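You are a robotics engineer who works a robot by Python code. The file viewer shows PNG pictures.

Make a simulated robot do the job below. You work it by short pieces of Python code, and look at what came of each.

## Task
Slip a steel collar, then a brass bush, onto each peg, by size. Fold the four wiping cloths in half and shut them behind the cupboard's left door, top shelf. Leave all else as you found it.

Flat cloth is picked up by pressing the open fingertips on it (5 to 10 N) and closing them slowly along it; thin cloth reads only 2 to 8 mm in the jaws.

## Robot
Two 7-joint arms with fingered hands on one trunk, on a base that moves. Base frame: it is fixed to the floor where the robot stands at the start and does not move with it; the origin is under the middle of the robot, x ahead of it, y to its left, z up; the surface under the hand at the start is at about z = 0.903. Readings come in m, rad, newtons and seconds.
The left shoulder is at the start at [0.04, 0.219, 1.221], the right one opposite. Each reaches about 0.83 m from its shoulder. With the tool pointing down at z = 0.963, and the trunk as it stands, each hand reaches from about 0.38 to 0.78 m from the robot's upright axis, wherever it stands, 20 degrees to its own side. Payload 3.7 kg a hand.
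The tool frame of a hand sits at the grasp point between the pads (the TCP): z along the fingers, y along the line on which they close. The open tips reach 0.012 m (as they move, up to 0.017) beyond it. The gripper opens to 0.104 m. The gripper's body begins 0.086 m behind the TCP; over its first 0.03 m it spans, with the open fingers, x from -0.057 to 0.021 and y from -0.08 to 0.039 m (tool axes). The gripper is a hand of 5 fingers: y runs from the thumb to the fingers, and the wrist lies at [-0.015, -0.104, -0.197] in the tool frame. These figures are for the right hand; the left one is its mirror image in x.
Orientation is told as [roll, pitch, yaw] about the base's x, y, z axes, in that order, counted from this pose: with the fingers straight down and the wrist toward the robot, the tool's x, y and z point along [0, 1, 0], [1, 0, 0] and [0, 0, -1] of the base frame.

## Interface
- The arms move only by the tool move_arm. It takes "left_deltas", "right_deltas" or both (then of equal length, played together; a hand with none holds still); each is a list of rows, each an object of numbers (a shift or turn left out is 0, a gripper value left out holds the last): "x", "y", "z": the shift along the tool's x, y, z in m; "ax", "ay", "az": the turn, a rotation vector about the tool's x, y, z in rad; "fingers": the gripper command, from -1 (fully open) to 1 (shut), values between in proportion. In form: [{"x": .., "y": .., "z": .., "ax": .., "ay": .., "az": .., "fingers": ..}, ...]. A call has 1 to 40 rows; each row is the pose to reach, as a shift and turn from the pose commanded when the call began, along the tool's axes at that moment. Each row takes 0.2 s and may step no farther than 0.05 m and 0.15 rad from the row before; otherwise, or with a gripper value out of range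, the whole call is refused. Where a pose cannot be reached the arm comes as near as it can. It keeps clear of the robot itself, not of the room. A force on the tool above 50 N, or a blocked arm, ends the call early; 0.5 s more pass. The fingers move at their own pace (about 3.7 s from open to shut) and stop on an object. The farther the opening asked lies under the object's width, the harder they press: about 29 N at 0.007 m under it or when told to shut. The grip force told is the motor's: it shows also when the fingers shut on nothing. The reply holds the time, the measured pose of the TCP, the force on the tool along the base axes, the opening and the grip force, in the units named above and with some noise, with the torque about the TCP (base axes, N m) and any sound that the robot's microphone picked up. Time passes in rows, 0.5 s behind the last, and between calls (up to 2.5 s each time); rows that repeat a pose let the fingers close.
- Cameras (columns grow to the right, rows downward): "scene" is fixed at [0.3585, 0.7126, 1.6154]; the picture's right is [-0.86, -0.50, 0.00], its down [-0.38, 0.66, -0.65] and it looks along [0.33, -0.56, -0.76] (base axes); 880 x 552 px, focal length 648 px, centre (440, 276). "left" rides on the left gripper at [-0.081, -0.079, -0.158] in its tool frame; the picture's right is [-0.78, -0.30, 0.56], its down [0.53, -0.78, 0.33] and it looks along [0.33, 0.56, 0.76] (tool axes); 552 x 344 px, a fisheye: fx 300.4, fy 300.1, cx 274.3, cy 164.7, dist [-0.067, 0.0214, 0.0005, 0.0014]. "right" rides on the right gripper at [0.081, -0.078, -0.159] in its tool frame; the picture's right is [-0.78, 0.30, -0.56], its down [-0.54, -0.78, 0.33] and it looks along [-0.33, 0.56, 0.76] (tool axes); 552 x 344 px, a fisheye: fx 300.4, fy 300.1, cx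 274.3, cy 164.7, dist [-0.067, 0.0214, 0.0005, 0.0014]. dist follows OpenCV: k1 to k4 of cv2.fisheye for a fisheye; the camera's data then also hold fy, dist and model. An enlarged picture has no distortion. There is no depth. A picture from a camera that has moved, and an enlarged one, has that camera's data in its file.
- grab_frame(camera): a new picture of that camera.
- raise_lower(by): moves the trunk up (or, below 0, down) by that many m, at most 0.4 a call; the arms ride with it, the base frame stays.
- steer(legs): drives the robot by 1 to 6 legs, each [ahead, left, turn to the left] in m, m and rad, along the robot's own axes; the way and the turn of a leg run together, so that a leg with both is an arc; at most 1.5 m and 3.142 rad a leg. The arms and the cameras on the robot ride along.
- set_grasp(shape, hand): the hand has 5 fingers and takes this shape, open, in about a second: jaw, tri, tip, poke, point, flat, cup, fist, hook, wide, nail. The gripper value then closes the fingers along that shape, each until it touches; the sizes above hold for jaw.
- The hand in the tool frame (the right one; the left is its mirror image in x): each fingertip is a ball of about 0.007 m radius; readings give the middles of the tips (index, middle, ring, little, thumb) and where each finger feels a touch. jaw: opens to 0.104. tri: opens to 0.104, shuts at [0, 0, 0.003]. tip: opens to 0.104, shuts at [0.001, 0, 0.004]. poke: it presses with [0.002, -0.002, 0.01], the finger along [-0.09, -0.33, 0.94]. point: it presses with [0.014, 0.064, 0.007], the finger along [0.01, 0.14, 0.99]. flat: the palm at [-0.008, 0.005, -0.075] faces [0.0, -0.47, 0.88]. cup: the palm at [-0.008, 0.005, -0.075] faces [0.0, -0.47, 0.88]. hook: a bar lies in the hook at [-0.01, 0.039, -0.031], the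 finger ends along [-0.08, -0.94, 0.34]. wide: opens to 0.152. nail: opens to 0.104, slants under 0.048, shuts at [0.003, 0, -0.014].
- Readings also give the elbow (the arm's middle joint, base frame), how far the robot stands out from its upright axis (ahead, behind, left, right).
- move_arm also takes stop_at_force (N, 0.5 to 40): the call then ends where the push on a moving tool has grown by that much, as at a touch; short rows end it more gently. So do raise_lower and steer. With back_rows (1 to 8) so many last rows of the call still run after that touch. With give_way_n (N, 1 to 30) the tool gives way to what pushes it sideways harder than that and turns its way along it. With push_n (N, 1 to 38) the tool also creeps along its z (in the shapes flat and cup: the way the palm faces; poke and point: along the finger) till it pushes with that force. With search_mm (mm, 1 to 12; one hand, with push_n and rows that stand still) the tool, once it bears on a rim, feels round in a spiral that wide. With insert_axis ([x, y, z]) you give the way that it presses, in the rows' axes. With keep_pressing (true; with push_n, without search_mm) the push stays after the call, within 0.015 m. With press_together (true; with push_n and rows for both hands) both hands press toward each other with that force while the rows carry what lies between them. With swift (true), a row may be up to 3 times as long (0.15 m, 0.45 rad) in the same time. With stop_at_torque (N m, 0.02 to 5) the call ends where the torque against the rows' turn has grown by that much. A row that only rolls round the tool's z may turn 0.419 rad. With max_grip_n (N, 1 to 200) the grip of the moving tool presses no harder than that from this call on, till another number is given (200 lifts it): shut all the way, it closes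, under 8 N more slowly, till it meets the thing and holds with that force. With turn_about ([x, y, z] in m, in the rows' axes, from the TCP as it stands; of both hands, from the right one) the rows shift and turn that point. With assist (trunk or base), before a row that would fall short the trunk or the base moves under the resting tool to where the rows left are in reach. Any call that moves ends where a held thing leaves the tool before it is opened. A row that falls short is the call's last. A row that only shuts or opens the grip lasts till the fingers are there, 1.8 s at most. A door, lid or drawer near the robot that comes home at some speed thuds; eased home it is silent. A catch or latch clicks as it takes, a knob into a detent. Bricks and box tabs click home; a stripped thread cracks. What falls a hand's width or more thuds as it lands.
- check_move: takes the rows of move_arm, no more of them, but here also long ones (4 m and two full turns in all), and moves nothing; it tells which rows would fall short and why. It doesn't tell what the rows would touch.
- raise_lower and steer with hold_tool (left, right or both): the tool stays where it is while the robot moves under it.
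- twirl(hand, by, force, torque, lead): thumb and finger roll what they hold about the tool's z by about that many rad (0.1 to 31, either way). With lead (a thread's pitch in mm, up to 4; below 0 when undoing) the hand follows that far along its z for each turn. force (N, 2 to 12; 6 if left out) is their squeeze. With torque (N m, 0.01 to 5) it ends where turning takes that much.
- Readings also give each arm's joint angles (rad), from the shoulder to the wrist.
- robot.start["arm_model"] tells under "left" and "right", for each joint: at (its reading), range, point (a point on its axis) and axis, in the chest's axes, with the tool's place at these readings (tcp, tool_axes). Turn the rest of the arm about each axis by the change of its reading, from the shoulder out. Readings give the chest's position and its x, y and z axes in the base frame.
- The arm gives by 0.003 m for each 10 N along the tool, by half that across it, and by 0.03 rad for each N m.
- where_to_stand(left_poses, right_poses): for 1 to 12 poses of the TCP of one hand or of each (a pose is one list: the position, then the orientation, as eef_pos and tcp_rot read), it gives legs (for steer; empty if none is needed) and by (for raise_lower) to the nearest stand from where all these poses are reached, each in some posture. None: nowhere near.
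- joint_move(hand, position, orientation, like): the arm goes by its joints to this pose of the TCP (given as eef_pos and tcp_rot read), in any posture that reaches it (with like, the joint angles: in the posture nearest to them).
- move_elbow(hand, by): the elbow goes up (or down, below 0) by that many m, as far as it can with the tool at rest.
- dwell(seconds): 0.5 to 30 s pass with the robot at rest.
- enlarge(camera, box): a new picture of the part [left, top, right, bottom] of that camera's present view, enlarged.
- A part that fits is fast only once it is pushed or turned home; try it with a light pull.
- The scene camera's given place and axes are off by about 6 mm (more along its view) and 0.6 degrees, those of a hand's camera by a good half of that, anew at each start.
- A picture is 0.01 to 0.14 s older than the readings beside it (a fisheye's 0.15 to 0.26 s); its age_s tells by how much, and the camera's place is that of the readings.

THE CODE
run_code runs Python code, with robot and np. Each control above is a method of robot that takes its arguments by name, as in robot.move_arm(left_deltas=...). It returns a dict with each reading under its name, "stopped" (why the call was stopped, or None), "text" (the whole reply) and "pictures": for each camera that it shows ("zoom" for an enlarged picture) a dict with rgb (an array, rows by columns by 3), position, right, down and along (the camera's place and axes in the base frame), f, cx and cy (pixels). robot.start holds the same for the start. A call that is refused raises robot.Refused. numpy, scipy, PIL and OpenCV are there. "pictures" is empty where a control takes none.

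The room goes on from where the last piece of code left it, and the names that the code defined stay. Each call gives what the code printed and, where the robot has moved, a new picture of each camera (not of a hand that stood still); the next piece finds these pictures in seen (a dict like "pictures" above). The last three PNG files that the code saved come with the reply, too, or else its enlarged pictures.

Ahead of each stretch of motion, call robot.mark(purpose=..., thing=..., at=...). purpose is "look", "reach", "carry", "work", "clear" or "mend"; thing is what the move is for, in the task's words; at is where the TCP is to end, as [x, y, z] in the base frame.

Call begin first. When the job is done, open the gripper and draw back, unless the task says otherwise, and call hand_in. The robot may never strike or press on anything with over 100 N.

Request:
begin()

```text
The code runs in /workdir/runs/start0.
clock: 0.0
left_eef_pos: [0.4019, 0.3351, 1.1281]
left_tcp_rot: [-0.007, 0.002, 0.007]
left_force: [0.0, 0.0, 0.0]
left_torque: [0.0, 0.0, 0.0]
left_grip_width: 0.1037
left_gripper_force: 0.1
left_shape: jaw
left_fingertips: [[-0.0064, 0.0588, 0.0035], [0.0106, 0.0594, 0.0045], [0.0283, 0.0599, 0.0002], [0.0431, 0.057, -0.0194], [-0.0009, -0.0597, 0.0015]]
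left_joint angles: [0.787, 1.295, -0.257, 2.232, 1.288, -1.653, 0.714]
left_elbow: [0.1179, 0.5228, 1.1708]
right_eef_pos: [0.5192, -0.0619, 1.0595]
right_tcp_rot: [-0.007, 0.008, 0.003]
right_force: [0.0, 0.0, 0.0]
right_torque: [0.0, 0.0, 0.0]
right_grip_width: 0.1037
right_gripper_force: 0.0
right_shape: jaw
right_fingertips: [[0.0053, 0.0581, 0.0032], [-0.0119, 0.0592, 0.0035], [-0.0282, 0.0597, 0.0001], [-0.0435, 0.0571, -0.0193], [0.0005, -0.0588, 0.0023]]
right_joint angles: [0.911, 0.093, -0.571, 1.841, 0.244, -2.014, 0.637]
right_elbow: [0.3011, -0.2381, 1.0412]
trunk travel left (down, up): [-0.458, 0.013]
robot x, y, heading: [-0.0019, -0.0003, 0.0]
stands out: [0.6, 0.3, 0.6, 0.3]
chest position: [0.0027, 0.0022, 1.2209]
chest axes: [[1.0, 0.0, -0.0021], [0.0, 1.0, -0.0017], [0.0021, 0.0017, 1.0]]
at 0 s; pictures: scene, right, left
```

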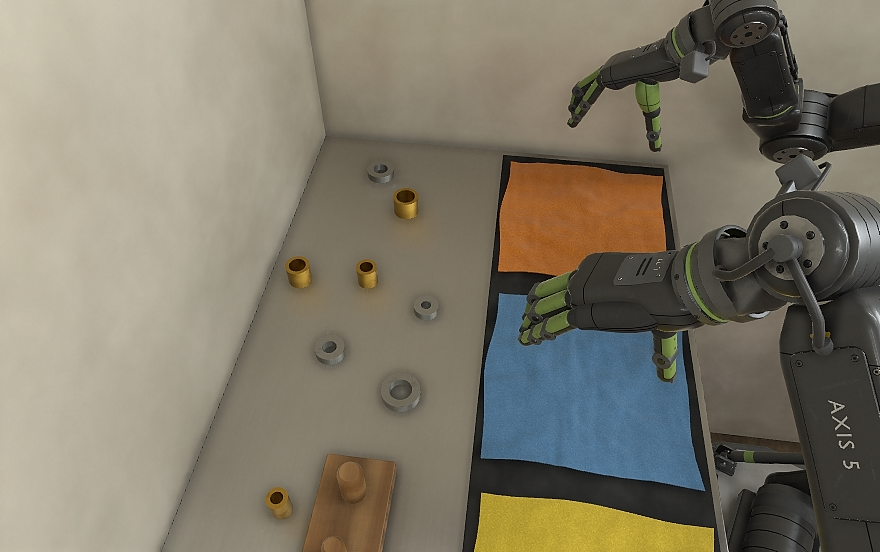

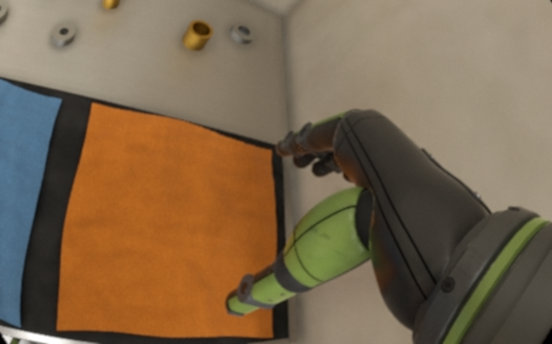

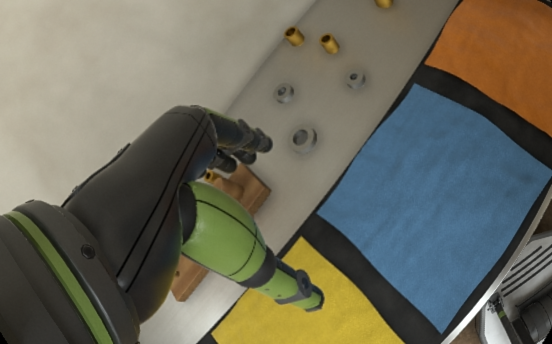

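```python
import json, inspect
print(robot.start.keys())
for k,v in robot.start.items():
    if k not in ('pictures',):
        print(k, str(v)[:2500])
for c,p in robot.start['pictures'].items():
    print(c,{k:(v if k!='rgb' else v.shape) for k,v in p.items()})
print([m for m in dir(robot) if not m.startswith('_')])
```

```text
dict_keys(['stopped', 'text', 'clock', 'left_eef_pos', 'left_tcp_rot', 'left_force', 'left_torque', 'left_grip_width', 'left_gripper_force', 'left_shape', 'left_fingertips', 'left_joint angles', 'left_elbow', 'right_eef_pos', 'right_tcp_rot', 'right_force', 'right_torque', 'right_grip_width', 'right_gripper_force', 'right_shape', 'right_fingertips', 'right_joint angles', 'right_elbow', 'trunk travel left (down, up)', 'robot x, y, heading', 'stands out', 'chest position', 'chest axes', 'pictures', 'arm_model'])
stopped None
text clock: 0.0
left_eef_pos: [0.4019, 0.3351, 1.1281]
left_tcp_rot: [-0.007, 0.002, 0.007]
left_force: [0.0, 0.0, 0.0]
left_torque: [0.0, 0.0, 0.0]
left_grip_width: 0.1037
left_gripper_force: 0.1
left_shape: jaw
left_fingertips: [[-0.0064, 0.0588, 0.0035], [0.0106, 0.0594, 0.0045], [0.0283, 0.0599, 0.0002], [0.0431, 0.057, -0.0194], [-0.0009, -0.0597, 0.0015]]
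left_joint angles: [0.787, 1.295, -0.257, 2.232, 1.288, -1.653, 0.714]
left_elbow: [0.1179, 0.5228, 1.1708]
right_eef_pos: [0.5192, -0.0619, 1.0595]
right_tcp_rot: [-0.007, 0.008, 0.003]
right_force: [0.0, 0.0, 0.0]
right_torque: [0.0, 0.0, 0.0]
right_grip_width: 0.1037
right_gripper_force: 0.0
right_shape: jaw
right_fingertips: [[0.0053, 0.0581, 0.0032], [-0.0119, 0.0592, 0.0035], [-0.0282, 0.0597, 0.0001], [-0.0435, 0.0571, -0.0193], [0.0005, -0.0588, 0.0023]]
right_joint angles: [0.911, 0.093, -0.571, 1.841, 0.244, -2.014, 0.637]
right_elbow: [0.3011, -0.2381, 1.0412]
trunk travel left (down, up): [-0.458, 0.013]
robot x, y, heading: [-0.0019, -0.0003, 0.0]
stands out: [0.6, 0.3, 0.6, 0.3]
chest position: [0.0027, 0.0022, 1.2209]
chest axes: [[1.0, 0.0, -0.0021], [0.0, 1.0, -0.0017], [0.0021, 0.0017, 1.0]]
clock 0.0
left_eef_pos [0.4019, 0.3351, 1.1281]
left_tcp_rot [-0.007, 0.002, 0.007]
left_force [0.0, 0.0, 0.0]
left_torque [0.0, 0.0, 0.0]
left_grip_width 0.1037
left_gripper_force 0.1
left_shape jaw
left_fingertips [[-0.0064, 0.0588, 0.0035], [0.0106, 0.0594, 0.0045], [0.0283, 0.0599, 0.0002], [0.0431, 0.057, -0.0194], [-0.0009, -0.0597, 0.0015]]
left_joint angles [0.787, 1.295, -0.257, 2.232, 1.288, -1.653, 0.714]
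left_elbow [0.1179, 0.5228, 1.1708]
right_eef_pos [0.5192, -0.0619, 1.0595]
right_tcp_rot [-0.007, 0.008, 0.003]
right_force [0.0, 0.0, 0.0]
right_torque [0.0, 0.0, 0.0]
right_grip_width 0.1037
right_gripper_force 0.0
right_shape jaw
right_fingertips [[0.0053, 0.0581, 0.0032], [-0.0119, 0.0592, 0.0035], [-0.0282, 0.0597, 0.0001], [-0.0435, 0.0571, -0.0193], [0.0005, -0.0588, 0.0023]]
right_joint angles [0.911, 0.093, -0.571, 1.841, 0.244, -2.014, 0.637]
right_elbow [0.3011, -0.2381, 1.0412]
trunk travel left (down, up) [-0.458, 0.013]
robot x, y, heading [-0.0019, -0.0003, 0.0]
stands out [0.6, 0.3, 0.6, 0.3]
chest position [0.0027, 0.0022, 1.2209]
chest axes [[1.0, 0.0, -0.0021], [0.0, 1.0, -0.0017], [0.0021, 0.0017, 1.0]]
arm_model {'left': {'at': [0.78732, 1.29503, -0.25639, 2.23245, 1.28788, -1.65318, 0.71332], 'range': [[-1.15192, 2.96706], [-0.40143, 2.56563], [-2.56563, 2.56563], [0.03491, 2.51327], [-2.86234, 2.86234], [-2.00713, 2.00713], [-3.00197, 3.00197]], 'point': [[0.0374, 0.1486, 0.0009], [0.0374, 0.2171, 0.001], [0.0558, 0.3087, -0.0171], [0.1158, 0.521, -0.049], [0.1814, 0.4748, 0.0034], [0.292, 0.346, 0.1075], [0.3252, 0.3461, 0.0637]], 'axis': [[0.0, -1.0, -0.0017], [0.7042, -0.0012, 0.71], [-0.1933, -0.9625, 0.1901], [0.4823, -0.262, -0.8359], [-0.5554, 0.6465, -0.523], [-0.5159, -0.7611, -0.3931], [-0.6044, -0.0018, 0.7967]], 'slides': [False, False, False, False, False, False, False], 'tcp': [0.3972, 0.3312, -0.0894], 'tool_axes': [[-0.0071, 1.0, -0.0031], [1.0, 0.0072, 0.0032], [0.0032, -0.0031, -1.0]]}, 'right': {'at': [0.91176, 0.09303, -0.57002, 1.84115, 0.24504, -2.01446, 0.6367], 'range': [[-1.15192, 2.96706], [-0.40143, 2.56563], [-2.56563, 2.56563], [0.03491, 2.51327], [-2.86234, 2.86234], [-2.00713, 2.00713], [-3.00197, 3.00197]], 'point':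 [[0.0374, -0.1527, 0.0004], [0.0374, -0.2212, 0.0003], [0.1124, -0.2299, -0.0576], [0.2986, -0.2396, -0.1799], [0.347, -0.1878, -0.1155], [0.4114, -0.08, 0.0391], [0.4443, -0.0801, -0.005]], 'axis': [[0.0, -1.0, -0.0017], [-0.6107, 0.0013, -0.7918], [0.7884, -0.0919, -0.6082], [0.2677, -0.8391, 0.4737], [0.3232, 0.5413, 0.7762], [0.4799, -0.8007, 0.3585], [0.5979, -0.0005, -0.8015]], 'slides': [False, False, False, False, False, False, False], 'tcp': [0.5148, -0.0653, -0.1587], 'tool_axes': [[-0.0042, 1.0, -0.0038], [1.0, 0.0042, -0.0049], [-0.0048, -0.0038, -1.0]]}}
scene {'position': array([0.3585, 0.7126, 1.6154]), 'right': array([-0.8649, -0.5019,  0.    ]), 'down': array([-0.3817,  0.6578, -0.6493]), 'along': array([ 0.3259, -0.5616, -0.7605]), 'f': 648.1, 'cx': 440.0, 'cy': 276.0, 'age_s': 0.125, 'rgb': (552, 880, 3)}
right {'position': array([0.4415, 0.0202, 1.2176]), 'right': array([ 0.3044, -0.7718,  0.5582]), 'down': array([-0.7777, -0.5397, -0.3222]), 'along': array([ 0.55  , -0.3361, -0.7646]), 'f': 300.4, 'cx': 274.3, 'cy': 164.7, 'fy': 300.1, 'dist': array([-0.067 ,  0.0214,  0.0005,  0.0014]), 'model': 'fisheye', 'age_s': 0.247, 'rgb': (344, 552, 3)}
left {'position': array([0.3243, 0.253 , 1.2875]), 'right': array([-0.2914, -0.7809, -0.5526]), 'down': array([-0.781 ,  0.5278, -0.334 ]), 'along': array([ 0.5525,  0.3343, -0.7636]), 'f': 300.4, 'cx': 274.3, 'cy': 164.7, 'fy': 300.1, 'dist': array([-0.067 ,  0.0214,  0.0005,  0.0014]), 'model': 'fisheye', 'age_s': 0.18, 'rgb': (344, 552, 3)}
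['Refused', 'start']
at 0 s; pictures: none, as the robot has not moved
```

```python
import numpy as np, cv2
from PIL import Image
def save(p,name,scale=1):
    im=Image.fromarray(p['rgb'])
    if scale!=1: im=im.resize((int(im.width*scale),int(im.height*scale)),Image.LANCZOS)
    im.save(name)
r=robot.enlarge(camera='scene',box=[240,140,480,310]); Z1=r['pictures']['zoom']; print(r['text']); print({k:(v if k!='rgb' else v.shape) for k,v in Z1.items()})
save(Z1,'z1.png')
r=robot.enlarge(camera='scene',box=[240,280,480,440]); Z2=r['pictures']['zoom']; save(Z2,'z2.png')
r=robot.enlarge(camera='scene',box=[240,420,450,552]); Z3=r['pictures']['zoom']; save(Z3,'z3.png')
```

```text
3.25 times; it has an f, cx and cy of its own
{'position': array([0.3585, 0.7126, 1.6154]), 'right': array([-0.8649, -0.5019,  0.    ]), 'down': array([-0.3817,  0.6578, -0.6493]), 'along': array([ 0.3259, -0.5616, -0.7605]), 'f': 2104.4, 'cx': 699.8, 'cy': 441.6, 'age_s': 0.125, 'rgb': (552, 880, 3)}
at 0 s; pictures: z1.png, z2.png, z3.png
```

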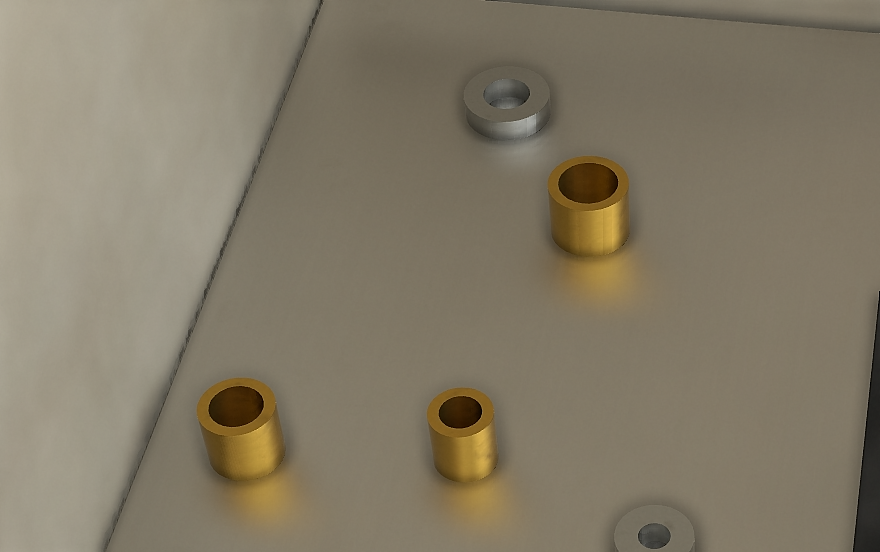

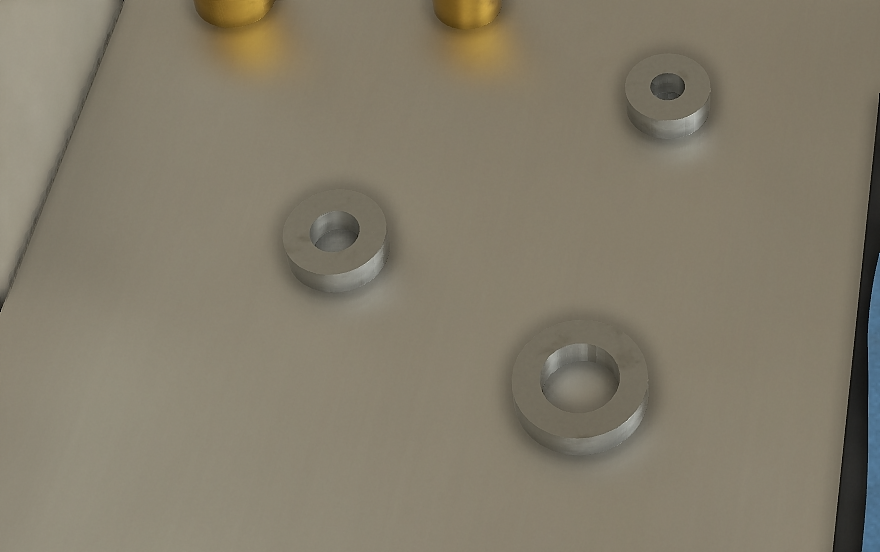

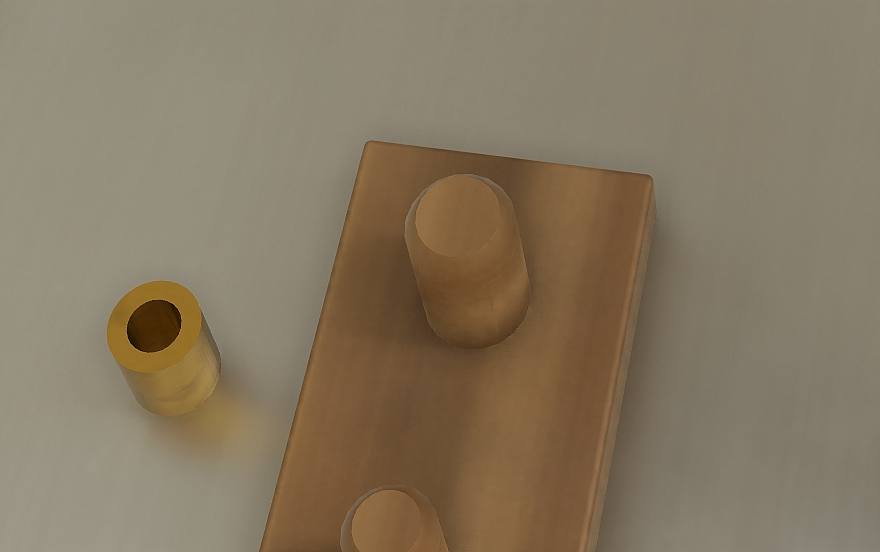

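```python
from scipy.spatial.transform import Rotation as Rot
np.set_printoptions(precision=4,suppress=True,linewidth=150)
def camR(p): 
    R=np.stack([p['right'],p['down'],p['along']],1).astype(float)
    u,s,vt=np.linalg.svd(R); return u@vt
def ray(p,u,v):
    x=(u-p['cx'])/p['f']; y=(v-p['cy'])/p.get('fy',p['f'])
    if p.get('model')=='fisheye':
        td=np.hypot(x,y); k=p['dist']; t=td
        for _ in range(20):
            f=t*(1+k[0]*t**2+k[1]*t**4+k[2]*t**6+k[3]*t**8)-td
            df=1+3*k[0]*t**2+5*k[1]*t**4+7*k[2]*t**6+9*k[3]*t**8
            t-=f/df
        d=np.array([np.sin(t)*x/max(td,1e-9),np.sin(t)*y/max(td,1e-9),np.cos(t)])
    else:
        d=np.array([x,y,1.]); d/=np.linalg.norm(d)
    return camR(p)@d
def bp(p,u,v,z):
    d=ray(p,u,v); o=np.array(p['position']); return o+d*(z-o[2])/d[2]
def proj(p,P):
    P=np.asarray(P,float); q=(P-np.array(p['position']))@camR(p)
    if p.get('model')=='fisheye':
        r=np.hypot(q[...,0],q[...,1]); t=np.arctan2(r,q[...,2]); k=p['dist']
        td=t*(1+k[0]*t**2+k[1]*t**4+k[2]*t**6+k[3]*t**8); s=td/np.maximum(r,1e-9)
        return np.stack([p['cx']+p['f']*q[...,0]*s,p['cy']+p['fy']*q[...,1]*s],-1)
    z=np.where(q[...,2]>1e-6,q[...,2],1e-6)
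    return np.stack([p['cx']+p['f']*q[...,0]/z,p['cy']+p.get('fy',p['f'])*q[...,1]/z],-1)
def tri(obs):
    A=np.zeros((3,3));b=np.zeros(3)
    for p,u,v in obs:
        d=ray(p,u,v);M=np.eye(3)-np.outer(d,d);A+=M;b+=M@np.array(p['position'])
    X=np.linalg.solve(A,b)
    return X,[float(np.linalg.norm(np.cross(X-np.array(p['position']),ray(p,u,v)))) for p,u,v in obs]
def topview(p,z,xr,yr,res=0.001,grid=0.1):
    # picture: up = +x, left = +y
    xs=np.arange(xr[1],xr[0],-res); ys=np.arange(yr[1],yr[0],-res)
    X,Y=np.meshgrid(xs,ys,indexing='ij'); P=np.stack([X,Y,np.full_like(X,z)],-1)
    uv=proj(p,P).astype(np.float32)
    im=cv2.remap(p['rgb'],uv[...,0],uv[...,1],cv2.INTER_CUBIC).copy()
    if grid:
        for x in np.arange(np.ceil(xr[0]/grid)*grid,xr[1],grid):
            i=int(round((xr[1]-x)/res)); cv2.line(im,(0,i),(im.shape[1],i),(255,255,255),1); cv2.putText(im,'%.2f'%x,(2,i-2),0,0.4,(255,0,0),1)
        for y in np.arange(np.ceil(yr[0]/grid)*grid,yr[1],grid):
            j=int(round((yr[1]-y)/res)); cv2.line(im,(j,0),(j,im.shape[0]),(255,255,255),1); cv2.putText(im,'%.2f'%y,(j+2,12),0,0.4,(255,0,0),1)
    return im
S0=robot.start['pictures']['scene'];L0=robot.start['pictures']['left'];R0=robot.start['pictures']['right']
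for n,p in (('s',S0),('l',L0),('r',R0)):
    Image.fromarray(topview(p,0.903,(0.1,1.2),(-0.5,1.1),0.0015)).save('top_%s.png'%n)
```

```text
at 0 s; pictures: top_s.png, top_l.png, top_r.png
```

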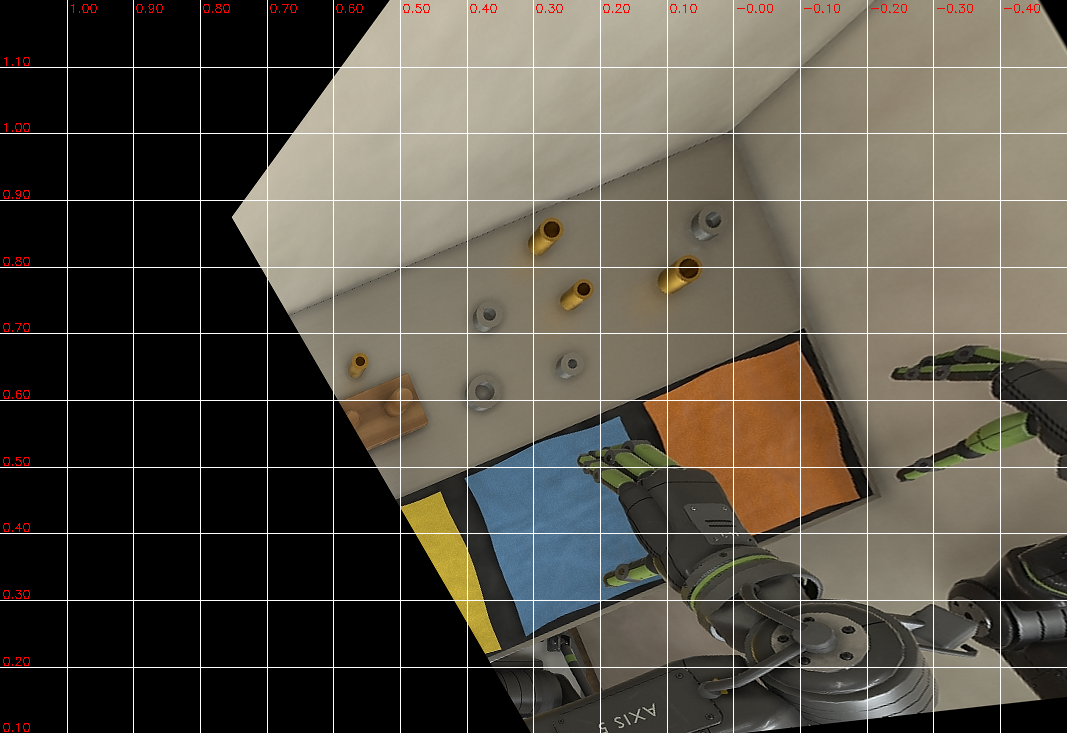

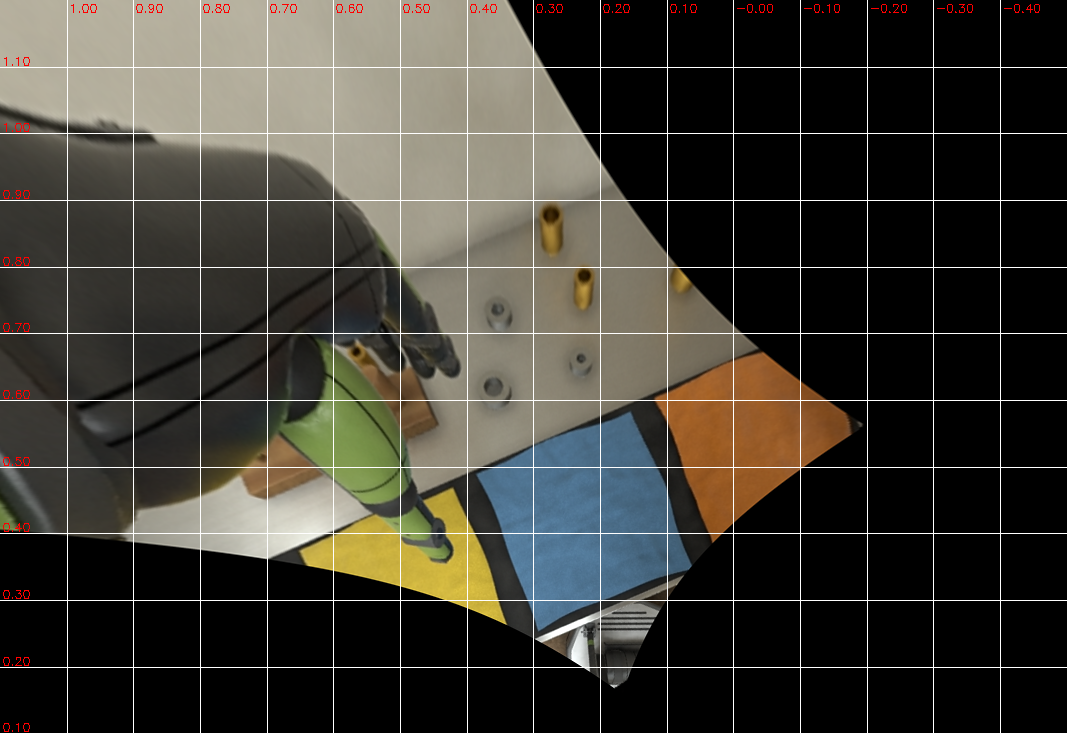

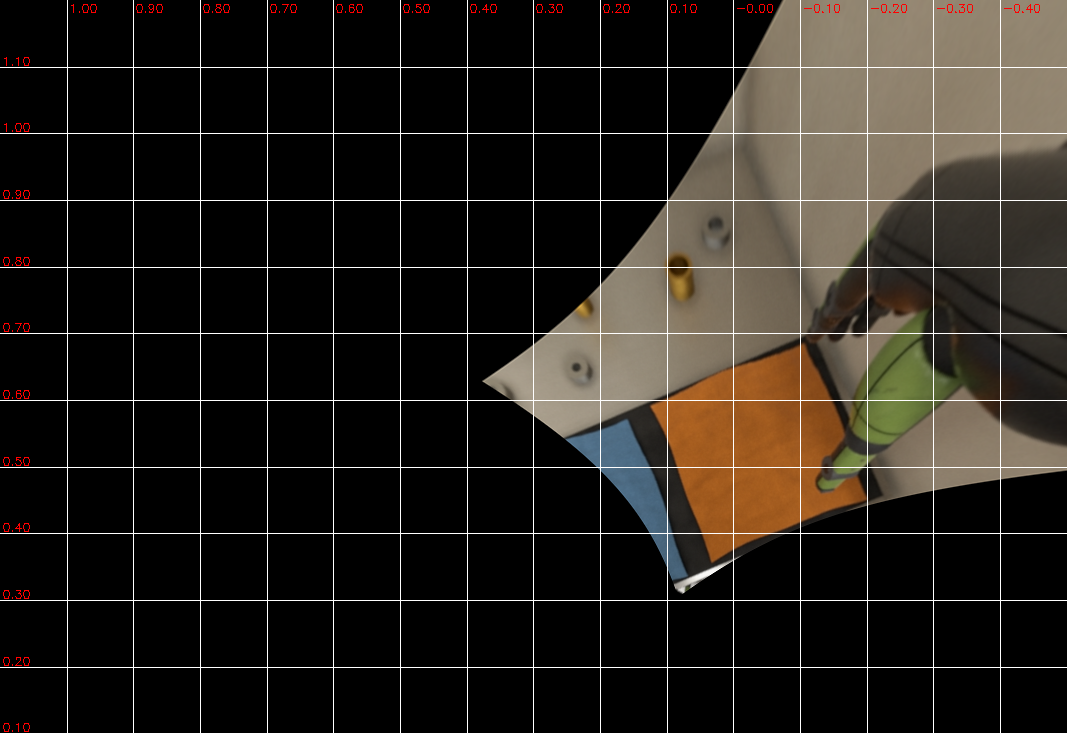

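```python
r=robot.enlarge(camera='scene',box=[600,330,880,552]); save(r['pictures']['zoom'],'z1.png')
r=robot.enlarge(camera='left',box=[130,130,330,340]); save(r['pictures']['zoom'],'z2.png'); print(r['text'],{k:(v if k!='rgb' else v.shape) for k,v in r['pictures']['zoom'].items()})
r=robot.enlarge(camera='left',box=[240,0,420,170]); save(r['pictures']['zoom'],'z3.png')
```

```text
2.05 times; it has an f, cx and cy of its own {'position': array([0.3243, 0.253 , 1.2875]), 'right': array([-0.2914, -0.7809, -0.5526]), 'down': array([-0.781 ,  0.5278, -0.334 ]), 'along': array([ 0.5525,  0.3343, -0.7636]), 'f': 616.7, 'cx': 402.6, 'cy': 78.9, 'age_s': 0.18, 'rgb': (552, 552, 3)}
at 0 s; pictures: z1.png, z2.png, z3.png
```

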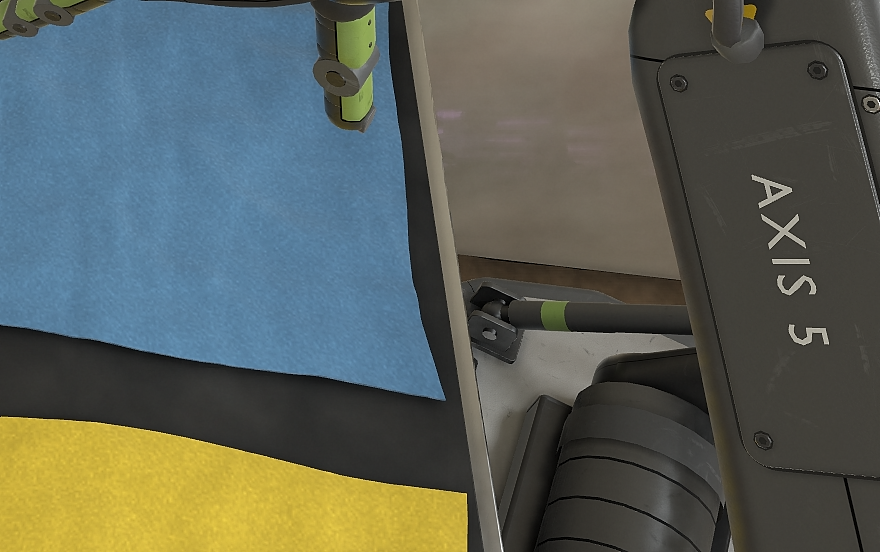

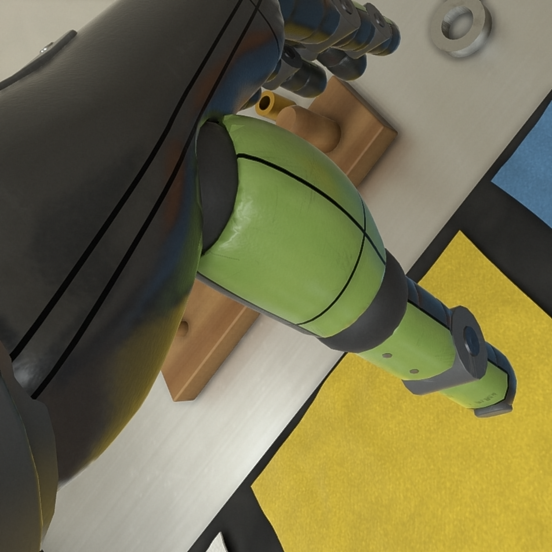

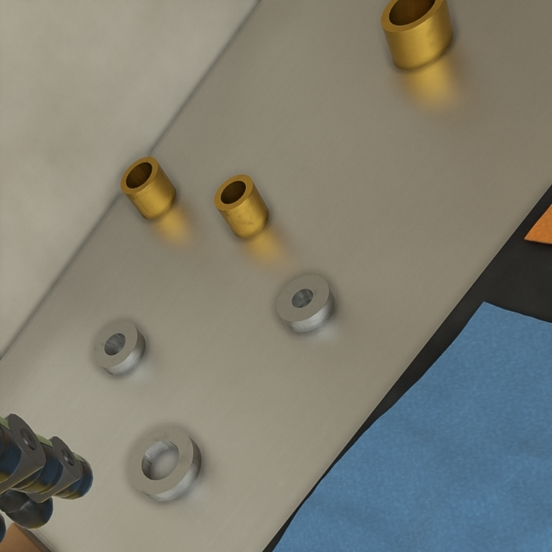

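```python
import time
from scipy.optimize import minimize, least_squares
from scipy.ndimage import map_coordinates, gaussian_filter
def zoom_at(cam,u,v,half=46,aspect=1.0):
    return robot.enlarge(camera=cam,box=[int(u-half*aspect),int(v-half),int(u+half*aspect),int(v+half)])['pictures']['zoom']
px={'C1':(380,172),'B1':(405,203),'B2':(298,272),'B3':(367,274),'C2':(426,307),'C3':(330,349),'C4':(400,392),'B4':(279,502),'P1':(351,482)}
ZS={}
for k,(u,v) in px.items():
    ZS[k]=zoom_at('scene',u,min(v,505))
    print(k,ZS[k]['f'],ZS[k]['rgb'].shape, proj(ZS[k],bp(S0,u,v,0.91)))
tiles=[]
for k,(u,v) in px.items():
    c=proj(ZS[k],bp(S0,u,v,0.91)).astype(int)
    im=cv2.copyMakeBorder(ZS[k]['rgb'],200,200,200,200,cv2.BORDER_CONSTANT)
    t=im[c[1]+200-170:c[1]+200+170,c[0]+200-170:c[0]+200+170].copy(); cv2.putText(t,k,(5,20),0,0.7,(255,0,0),2); tiles.append(t)
Image.fromarray(np.vstack([np.hstack(tiles[i:i+3]) for i in (0,3,6)])).save('z1.png')
```

```text
C1 3888.6 (552, 880, 3) [440. 276.]
B1 3888.6 (552, 880, 3) [440. 276.]
B2 3888.6 (552, 880, 3) [440. 276.]
B3 3888.6 (552, 880, 3) [440. 276.]
C2 3888.6 (552, 880, 3) [440. 276.]
C3 3888.6 (552, 880, 3) [440. 276.]
C4 3888.6 (552, 880, 3) [440. 276.]
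B4 3888.6 (552, 880, 3) [440. 276.]
P1 3888.6 (552, 880, 3) [440. 276.]
at 0 s; pictures: z1.png
```

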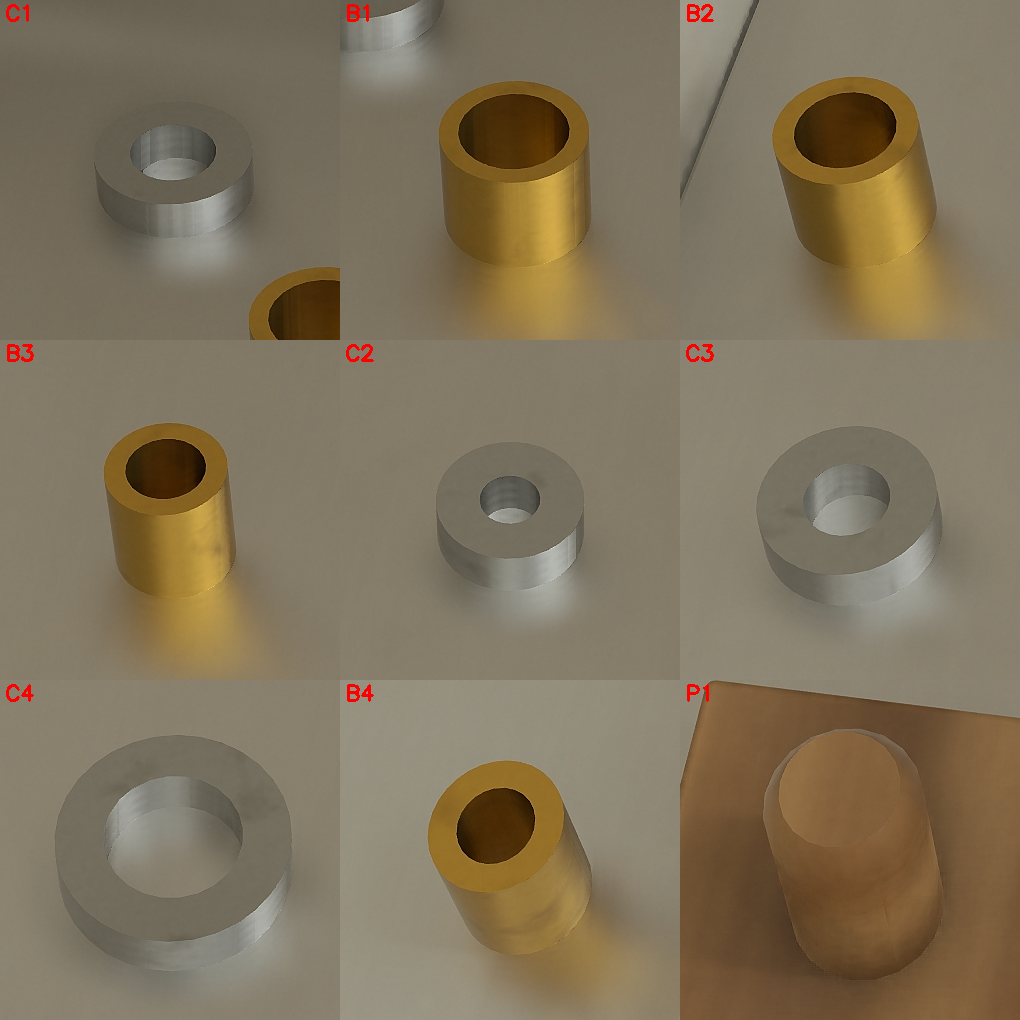

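```python
def gradmag(p,sig):
    im=p['rgb'].astype(float)
    gx=np.stack([gaussian_filter(im[...,c],sig,order=(0,1)) for c in range(3)],-1)
    gy=np.stack([gaussian_filter(im[...,c],sig,order=(1,0)) for c in range(3)],-1)
    return gx,gy
def circ(c,r,z,a=None,n=90):
    if a is None: a=np.linspace(0,2*np.pi,n,endpoint=False)
    return np.stack([c[0]+r*np.cos(a),c[1]+r*np.sin(a),np.full(len(a),z)],-1)
def curve_score(p,G,pts):
    uv=proj(p,pts); t=np.gradient(uv,axis=0); t/=np.linalg.norm(t,axis=1,keepdims=True)+1e-12
    n=np.stack([t[:,1],-t[:,0]],1); gx,gy=G; s=0
    for c in range(3):
        a=map_coordinates(gx[...,c],[uv[:,1],uv[:,0]],order=1); b=map_coordinates(gy[...,c],[uv[:,1],uv[:,0]],order=1)
        s=s+(a*n[:,0]+b*n[:,1])**2
    return np.mean(s**0.25)
def ring_curves(p,x,y,z0,h,ro,ri):
    o=np.array(p['position']); a0=np.arctan2(o[1]-y,o[0]-x)
    return [circ((x,y),ro,z0+h),circ((x,y),ri,z0+h),circ((x,y),ro,z0,a0+np.linspace(-1.4,1.4,45))]
def draw(p,curves,col=(255,0,0),im=None):
    if im is None: im=p['rgb'].copy()
    for c in curves:
        uv=proj(p,c)
        for q in uv:
            if np.all(np.abs(q)<5000): cv2.circle(im,(int(round(q[0]*16)),int(round(q[1]*16))),8,col,-1,cv2.LINE_AA,4)
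    return im
def fit_ring(p,x0,z0=0.903,sigs=(3,1.5,0.8)):
    x=np.array(x0,float)
    for sg in sigs:
        G=gradmag(p,sg)
        f=lambda q:-sum(w*curve_score(p,G,c) for w,c in zip((1,1,0.5),ring_curves(p,q[0],q[1],z0,q[2],q[3],q[4])))
        x=minimize(f,x,method='Nelder-Mead',options=dict(initial_simplex=np.vstack([x,x+np.eye(5)*0.0004*sg]),xatol=1e-5,fatol=1e-5,maxiter=1500)).x
    return x
# top centre (tile px), outer half width, inner half width
init={'C1':((173,152),79,43,.012),'B1':((174,131),75,56,.03),'B2':((165,130),73,51,.03),'B3':((166,129),62,40,.03),'C2':((170,160),74,30,.012),'C3':((167,160),91,43,.012),'C4':((173,157),118,68,.012),'B4':((156,146),67,39,.03)}
PS={};tiles=[]
for k,(c,ro,ri,h) in init.items():
    p=ZS[k];P=bp(p,440-170+c[0],276-170+c[1],0.903+h); d=(P-p['position'])@p['along']
    q=fit_ring(p,[P[0],P[1],h,ro*d/p['f'],ri*d/p['f']]);PS[k]=q
    print(k,'xy',q[:2],'h %.1f OD %.1f ID %.1f'%(q[2]*1e3,q[3]*2e3,q[4]*2e3))
    tiles.append(draw(p,ring_curves(p,q[0],q[1],0.903,*q[2:]))[106:446,270:610])
Image.fromarray(np.vstack([np.hstack(tiles[i:i+4]) for i in (0,4)])).save('z1.png')
```

```text
C1 xy [0.8609 0.0431] h 12.0 OD 43.5 ID 23.6
B1 xy [0.7784 0.0952] h 30.0 OD 38.6 ID 28.5
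B2 xy [0.8346 0.292 ] h 30.0 OD 33.8 ID 23.7
B3 xy [0.7488 0.2461] h 30.1 OD 28.8 ID 18.7
C2 xy [0.6491 0.2502] h 12.0 OD 33.8 ID 13.8
C3 xy [0.7221 0.3725] h 12.0 OD 38.8 ID 18.7
C4 xy [0.6083 0.3795] h 12.1 OD 48.7 ID 28.6
B4 xy [0.6455 0.5669] h 30.0 OD 23.9 ID 13.8
at 0 s; pictures: z1.png
```

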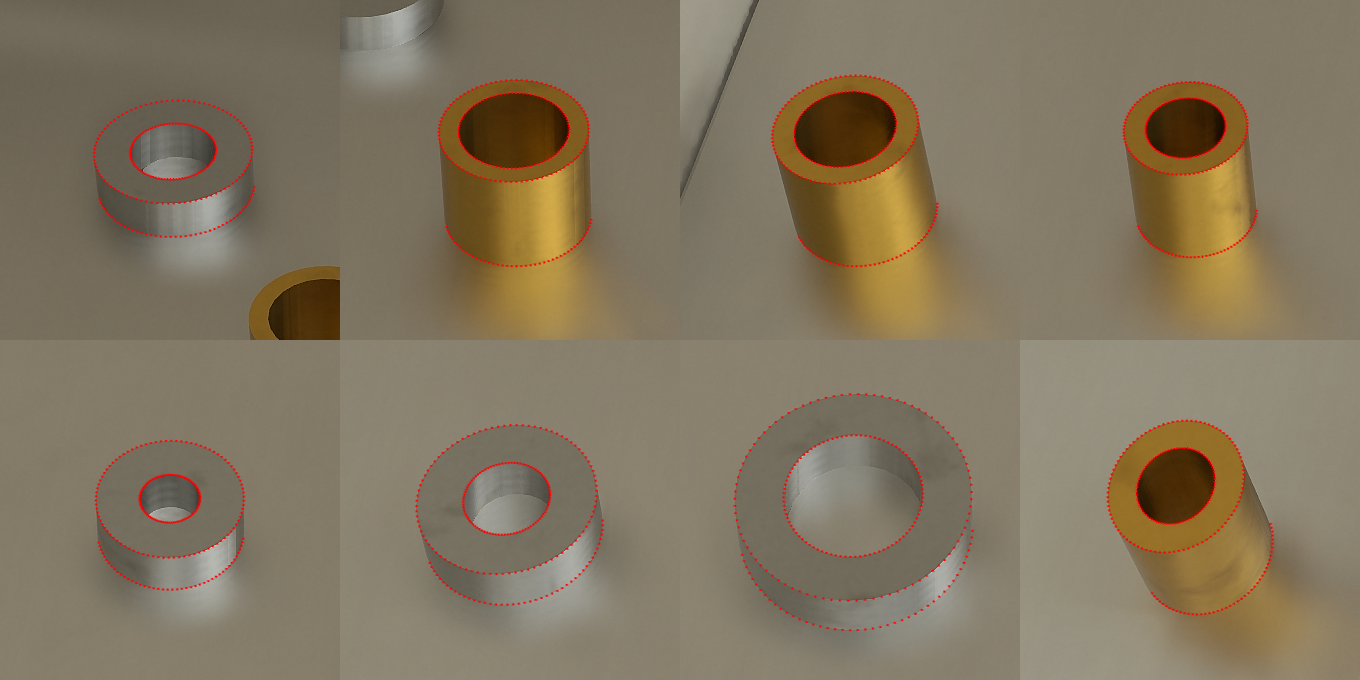

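```python
def zoomP(cam,pic,P,half=None):
    u,v=proj(pic,P)
    if half is None: half=46 if cam=='scene' else 29
    H,W=pic['rgb'].shape[:2]
    u=np.clip(u,half,W-half);v=np.clip(v,half,H-half)
    return zoom_at(cam,u,v,half)
def search_ring(p,c,h,ro,ri,z0=0.903,rng=0.025,step=0.0015):
    G=gradmag(p,2.0);best=(-1,None)
    for dx in np.arange(-rng,rng,step):
        for dy in np.arange(-rng,rng,step):
            s=sum(w*curve_score(p,G,cc[::3]) for w,cc in zip((1,1,0.5),ring_curves(p,c[0]+dx,c[1]+dy,z0,h,ro,ri)))
            if s>best[0]: best=(s,(c[0]+dx,c[1]+dy))
    return best[1]
def crop(p,im,P,half=120):
    c=proj(p,P).astype(int); im=cv2.copyMakeBorder(im,600,600,600,600,cv2.BORDER_CONSTANT)
    return im[c[1]+600-half:c[1]+600+half,c[0]+600-half:c[0]+600+half].copy()
tiles=[];PH={}
for cam,pic,ks in (('left',L0,['B2','B3','C2','C3','C4']),('right',R0,['C1','B1','C2'])):
    for k in ks:
        q=PS[k];p=zoomP(cam,pic,[q[0],q[1]-0.015,0.91])
        c=search_ring(p,(q[0],q[1]-0.01),*q[2:]); f=fit_ring(p,[*c,*q[2:]],sigs=(1.5,0.8)); PH[cam,k]=f
        print(cam,k,p['f'],f[:2],f[:2]-q[:2],'h %.1f OD %.1f ID %.1f'%(f[2]*1e3,f[3]*2e3,f[4]*2e3))
        tiles.append(crop(p,draw(p,ring_curves(p,f[0],f[1],0.903,*f[2:])),[f[0],f[1],0.915]))
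Image.fromarray(np.vstack([np.hstack(tiles[i:i+4]) for i in (0,4)])).save('z1.png')
# bench frame
for n,uv in (('back1',(326,136)),('back2',(162,551)),('front1',(672,166)),('front2',(722,551)),('matback1',(503,155)),('matback2',(465,551))):
    print(n,bp(S0,*uv,0.903))
```

```text
left B2 2059.2 [0.8335 0.2721] [-0.0011 -0.0199] h 29.4 OD 33.4 ID 23.3
left B3 2059.2 [0.7495 0.2261] [ 0.0008 -0.0201] h 29.4 OD 28.4 ID 18.4
left C2 2059.2 [0.6511 0.2294] [ 0.002  -0.0209] h 11.8 OD 33.3 ID 13.6
left C3 2059.2 [0.7217 0.3506] [-0.0004 -0.0219] h 11.7 OD 38.2 ID 18.5
left C4 2059.2 [0.6096 0.3567] [ 0.0013 -0.0228] h 11.7 OD 48.0 ID 28.2
right C1 2059.2 [0.8481 0.0254] [-0.0129 -0.0177] h 11.7 OD 42.2 ID 22.9
right B1 1954.1 [0.768  0.0762] [-0.0103 -0.019 ] h 29.4 OD 37.5 ID 27.6
right C2 978.6 [0.6418 0.2277] [-0.0073 -0.0226] h 11.7 OD 32.9 ID 13.3
back1 [1.0023 0.0058 0.903 ]
back2 [0.7263 0.6664 0.903 ]
front1 [ 0.4473 -0.2217  0.903 ]
front2 [0.2124 0.3682 0.903 ]
matback1 [ 0.7074 -0.1044  0.903 ]
matback2 [0.4483 0.505  0.903 ]
at 0 s; pictures: z1.png
```

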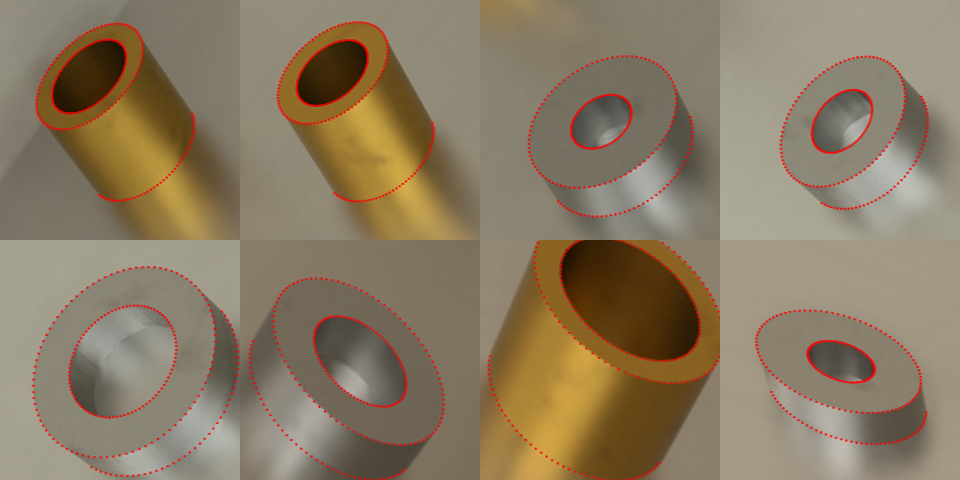

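```python
TH=0.395
EA=np.array([np.cos(TH),np.sin(TH),0]);ES=np.array([-np.sin(TH),np.cos(TH),0]);EZ=np.array([0,0,1.])
def W(a,s,z): return a*EA+s*ES+z*EZ
def B(P): P=np.asarray(P,float); return np.stack([P@EA,P@ES,P[...,2]],-1)
RD=np.array([[0,1,0],[1,0,0],[0,0,-1.]])
def rpy2R(r): return Rot.from_euler('xyz',r).as_matrix()@RD
def R2rpy(R): return Rot.from_matrix(R@RD.T).as_euler('xyz')
def Rz(a): return Rot.from_euler('z',a).as_matrix()
def Ry(a): return Rot.from_euler('y',a).as_matrix()
def Rx(a): return Rot.from_euler('x',a).as_matrix()
def RB(yaw=0,pitch=0,roll=0):  # tool orientation, counted from the bench axes
    return Rz(TH+yaw)@Ry(pitch)@Rx(roll)@RD
AM=robot.start['arm_model']
def rotm(ax,t):
    K=np.array([[0,-ax[2],ax[1]],[ax[2],0,-ax[0]],[-ax[1],ax[0],0]]); return np.eye(3)+np.sin(t)*K+(1-np.cos(t))*K@K
_M={}
for h in AM:
    m=AM[h]; ax=np.array(m['axis']);ax/=np.linalg.norm(ax,axis=1,keepdims=True)
    Rt=np.array(m['tool_axes']).T;u,s_,vt=np.linalg.svd(Rt)
    _M[h]=(np.array(m['at']),np.array(m['point']),ax,np.array(m['tcp']),u@vt,np.array(m['range']))
def fk(h,q,jac=False):
    at,pt,ax,tcp,Rt,rg=_M[h];R=np.eye(3);t=np.zeros(3);pts=[];axs=[]
    for i in range(7):
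        pts.append(R@pt[i]+t);axs.append(R@ax[i])
        Ri=rotm(ax[i],q[i]-at[i]); t=R@(pt[i]-Ri@pt[i])+t; R=R@Ri
    P=R@tcp+t
    if jac:
        J=np.vstack([np.cross(np.array(axs),P-np.array(pts)).T,np.array(axs).T]); return P,R@Rt,np.array(pts),J
    return P,R@Rt,np.array(pts)
def ik(h,P,R,q0,iters=80,margin=0.03,wq=0.0):
    rg=_M[h][5];q=np.clip(np.array(q0,float),rg[:,0]+margin,rg[:,1]-margin)
    for it in range(iters):
        p,r,pts,J=fk(h,q,True); e=np.r_[P-p,0.3*Rot.from_matrix(R@r.T).as_rotvec()]
        if np.linalg.norm(e)<2e-4: break
        J=J.copy();J[3:]*=0.3
        for _ in range(3):
            dq=J.T@np.linalg.solve(J@J.T+4e-4*np.eye(6),e)
            bad=((q+dq<rg[:,0]+margin)&(q<rg[:,0]+margin+1e-3))|((q+dq>rg[:,1]-margin)&(q>rg[:,1]-margin-1e-3))
            if not bad.any(): break
            J[:,bad]=0
        q=np.clip(q+dq*min(1,0.4/max(np.abs(dq).max(),1e-9)),rg[:,0]+margin,rg[:,1]-margin)
    return q,np.linalg.norm(e)
def chest_at(a,s,yaw=0,z=1.2209): return W(a,s,z),Rz(TH+yaw)
def reach(h,P,R,ch,q0=None):
    c,Rc=ch; q0=_M[h][0] if q0 is None else q0
    q,e=ik(h,Rc.T@(P-c),Rc.T@R,q0); pts=fk(h,q)[2]
    return q,e,(pts@Rc.T+c)
parts={k:np.array([q[0]+0.002,q[1]-0.021,0.900+q[2]/2]) for k,q in PS.items()}
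for k in parts: print(k,B(parts[k]))
for a0 in (0.05,0.1,0.15):
  for s0 in (0.05,0.15):
    ch=chest_at(a0,s0);out=[]
    for h,ks in (('right',['C1','B1','B2','C4']),('left',['C3','B3','C2','B4'])):
        for k in ks:
            best=None
            for yaw in np.arange(-0.9,0.91,0.3):
                q,e,pts=reach(h,parts[k],RB(yaw),ch)
                d=np.linalg.norm(pts[5]-pts[1])
                if e<1e-3 and (best is None or q[3]>best[1]): best=(round(yaw,1),round(q[3],2))
            out.append((k,best))
    print(a0,s0,[(k,None if b is None else (float(b[0]),float(b[1]))) for k,b in out])
for h in ('left','right'):
    p,r,pts=fk(h,_M[h][0]); print(h,np.linalg.norm(pts[3]-pts[1]),np.linalg.norm(pts[5]-pts[3]),(pts[5]-p)@r,(pts[6]-p)@r, r.T@_M[h][2][6])
```

```text
C1 [ 0.805  -0.3117  0.906 ]
B1 [ 0.7488 -0.2318  0.915 ]
B2 [ 0.8765 -0.0718  0.915 ]
B3 [ 0.7796 -0.0811  0.915 ]
C2 [ 0.6892 -0.039   0.906 ]
C3 [0.8036 0.0458 0.906 ]
C4 [0.7013 0.0961 0.9061]
B4 [0.8077 0.2547 0.915 ]
0.05 0.05 [('C1', None), ('B1', (-0.3, 0.88)), ('B2', None), ('C4', (0.3, 0.81)), ('C3', None), ('B3', None), ('C2', (-0.3, 0.76)), ('B4', None)]
0.05 0.15 [('C1', None), ('B1', (-0.3, 0.71)), ('B2', None), ('C4', (-0.0, 1.08)), ('C3', None), ('B3', None), ('C2', None), ('B4', None)]
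0.1 0.05 [('C1', (-0.3, 0.68)), ('B1', (-0.3, 1.24)), ('B2', None), ('C4', (0.3, 1.16)), ('C3', (-0.3, 0.31)), ('B3', None), ('C2', (-0.3, 1.12)), ('B4', (-0.0, 0.81))]
0.1 0.15 [('C1', None), ('B1', (-0.3, 1.12)), ('B2', None), ('C4', (-0.0, 1.37)), ('C3', None), ('B3', None), ('C2', (-0.6, 0.63)), ('B4', (-0.0, 0.73))]
0.15 0.05 [('C1', (-0.3, 1.1)), ('B1', (-0.3, 1.51)), ('B2', (-0.0, 0.51)), ('C4', (0.3, 1.42)), ('C3', (-0.3, 0.94)), ('B3', (-0.3, 0.64)), ('C2', (-0.3, 1.37)), ('B4', (-0.0, 1.19))]
0.15 0.15 [('C1', (-0.6, 0.87)), ('B1', (-0.3, 1.41)), ('B2', (-0.0, 0.6)), ('C4', (0.3, 1.61)), ('C3', (-0.3, 0.5)), ('B3', None), ('C2', (-0.6, 1.01)), ('B4', (-0.0, 1.13))]
left 0.31780775635594555 0.2935365224294926 [ 0.0149 -0.1045 -0.1973] [ 0.0149 -0.0714 -0.1534] [ 0.     -0.6018 -0.7986]
right 0.31786166802557364 0.29352512669275865 [-0.015  -0.1044 -0.1972] [-0.0151 -0.0713 -0.1533] [0.     0.6018 0.7986]
at 0 s; pictures: none, as the robot has not moved
```

```python
for n,uv in (('corner',(722,442)),('skirt',(760,440)),('knee',(785,490)),('knee2',(750,545)),('strut',(730,460)),('strut2',(800,457))):
    print(n,[bp(S0,*uv,z).round(3).tolist() for z in (0.0,0.1,0.25,0.4,0.6,0.8)])
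for uv in ((0,0),(0,551),(300,0),(879,0),(879,551)):
    d=ray(S0,*uv);o=np.array(S0['position']);t=(0.92-o@EA)/(d@EA);print(uv,B(o+t*d))
r=robot.enlarge(camera='left',box=[440,210,552,344]); save(r['pictures']['zoom'],'z1.png');ZL=r['pictures']['zoom']
r=robot.enlarge(camera='right',box=[0,280,200,344]); save(r['pictures']['zoom'],'z2.png')
r=robot.enlarge(camera='scene',box=[660,0,880,220]); save(r['pictures']['zoom'],'z3.png')
print(robot.where_to_stand(right_poses=[list(parts[k])+[0,0,TH] for k in ('C1','B1','B2','C4')]))
```

```text
corner [[0.1, -0.353, 0.0], [0.116, -0.287, 0.1], [0.14, -0.188, 0.25], [0.164, -0.089, 0.4], [0.196, 0.043, 0.6], [0.228, 0.175, 0.8]]
skirt [[0.013, -0.41, 0.0], [0.034, -0.341, 0.1], [0.067, -0.237, 0.25], [0.099, -0.132, 0.4], [0.141, 0.007, 0.6], [0.184, 0.146, 0.8]]
knee [[-0.073, -0.301, 0.0], [-0.047, -0.238, 0.1], [-0.006, -0.144, 0.25], [0.034, -0.05, 0.4], [0.087, 0.076, 0.6], [0.141, 0.201, 0.8]]
knee2 [[-0.028, -0.116, 0.0], [-0.004, -0.065, 0.1], [0.032, 0.012, 0.25], [0.068, 0.089, 0.4], [0.116, 0.191, 0.6], [0.164, 0.294, 0.8]]
strut [[0.069, -0.312, 0.0], [0.087, -0.249, 0.1], [0.114, -0.154, 0.25], [0.14, -0.058, 0.4], [0.176, 0.068, 0.6], [0.212, 0.195, 0.8]]
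strut2 [[-0.089, -0.414, 0.0], [-0.062, -0.344, 0.1], [-0.02, -0.239, 0.25], [0.022, -0.135, 0.4], [0.077, 0.005, 0.6], [0.132, 0.144, 0.8]]
(0, 0) [0.92   0.1749 1.4249]
(0, 551) [0.92   0.4163 1.1596]
(300, 0) [ 0.92   -0.3449  1.1686]
(879, 0) [0.92   1.1287 1.8952]
(879, 551) [0.92   0.7261 2.1341]
{'stopped': None, 'text': 'legs: [[0.075, 0.0, 0.0], [0.0, 0.0, 1.571]]\nby: 0.0', 'legs': [[0.075, 0.0, 0.0], [0.0, 0.0, 1.571]], 'by': 0.0, 'pictures': {}}
at 0 s; pictures: scene, z1.png, z2.png, z3.png
```

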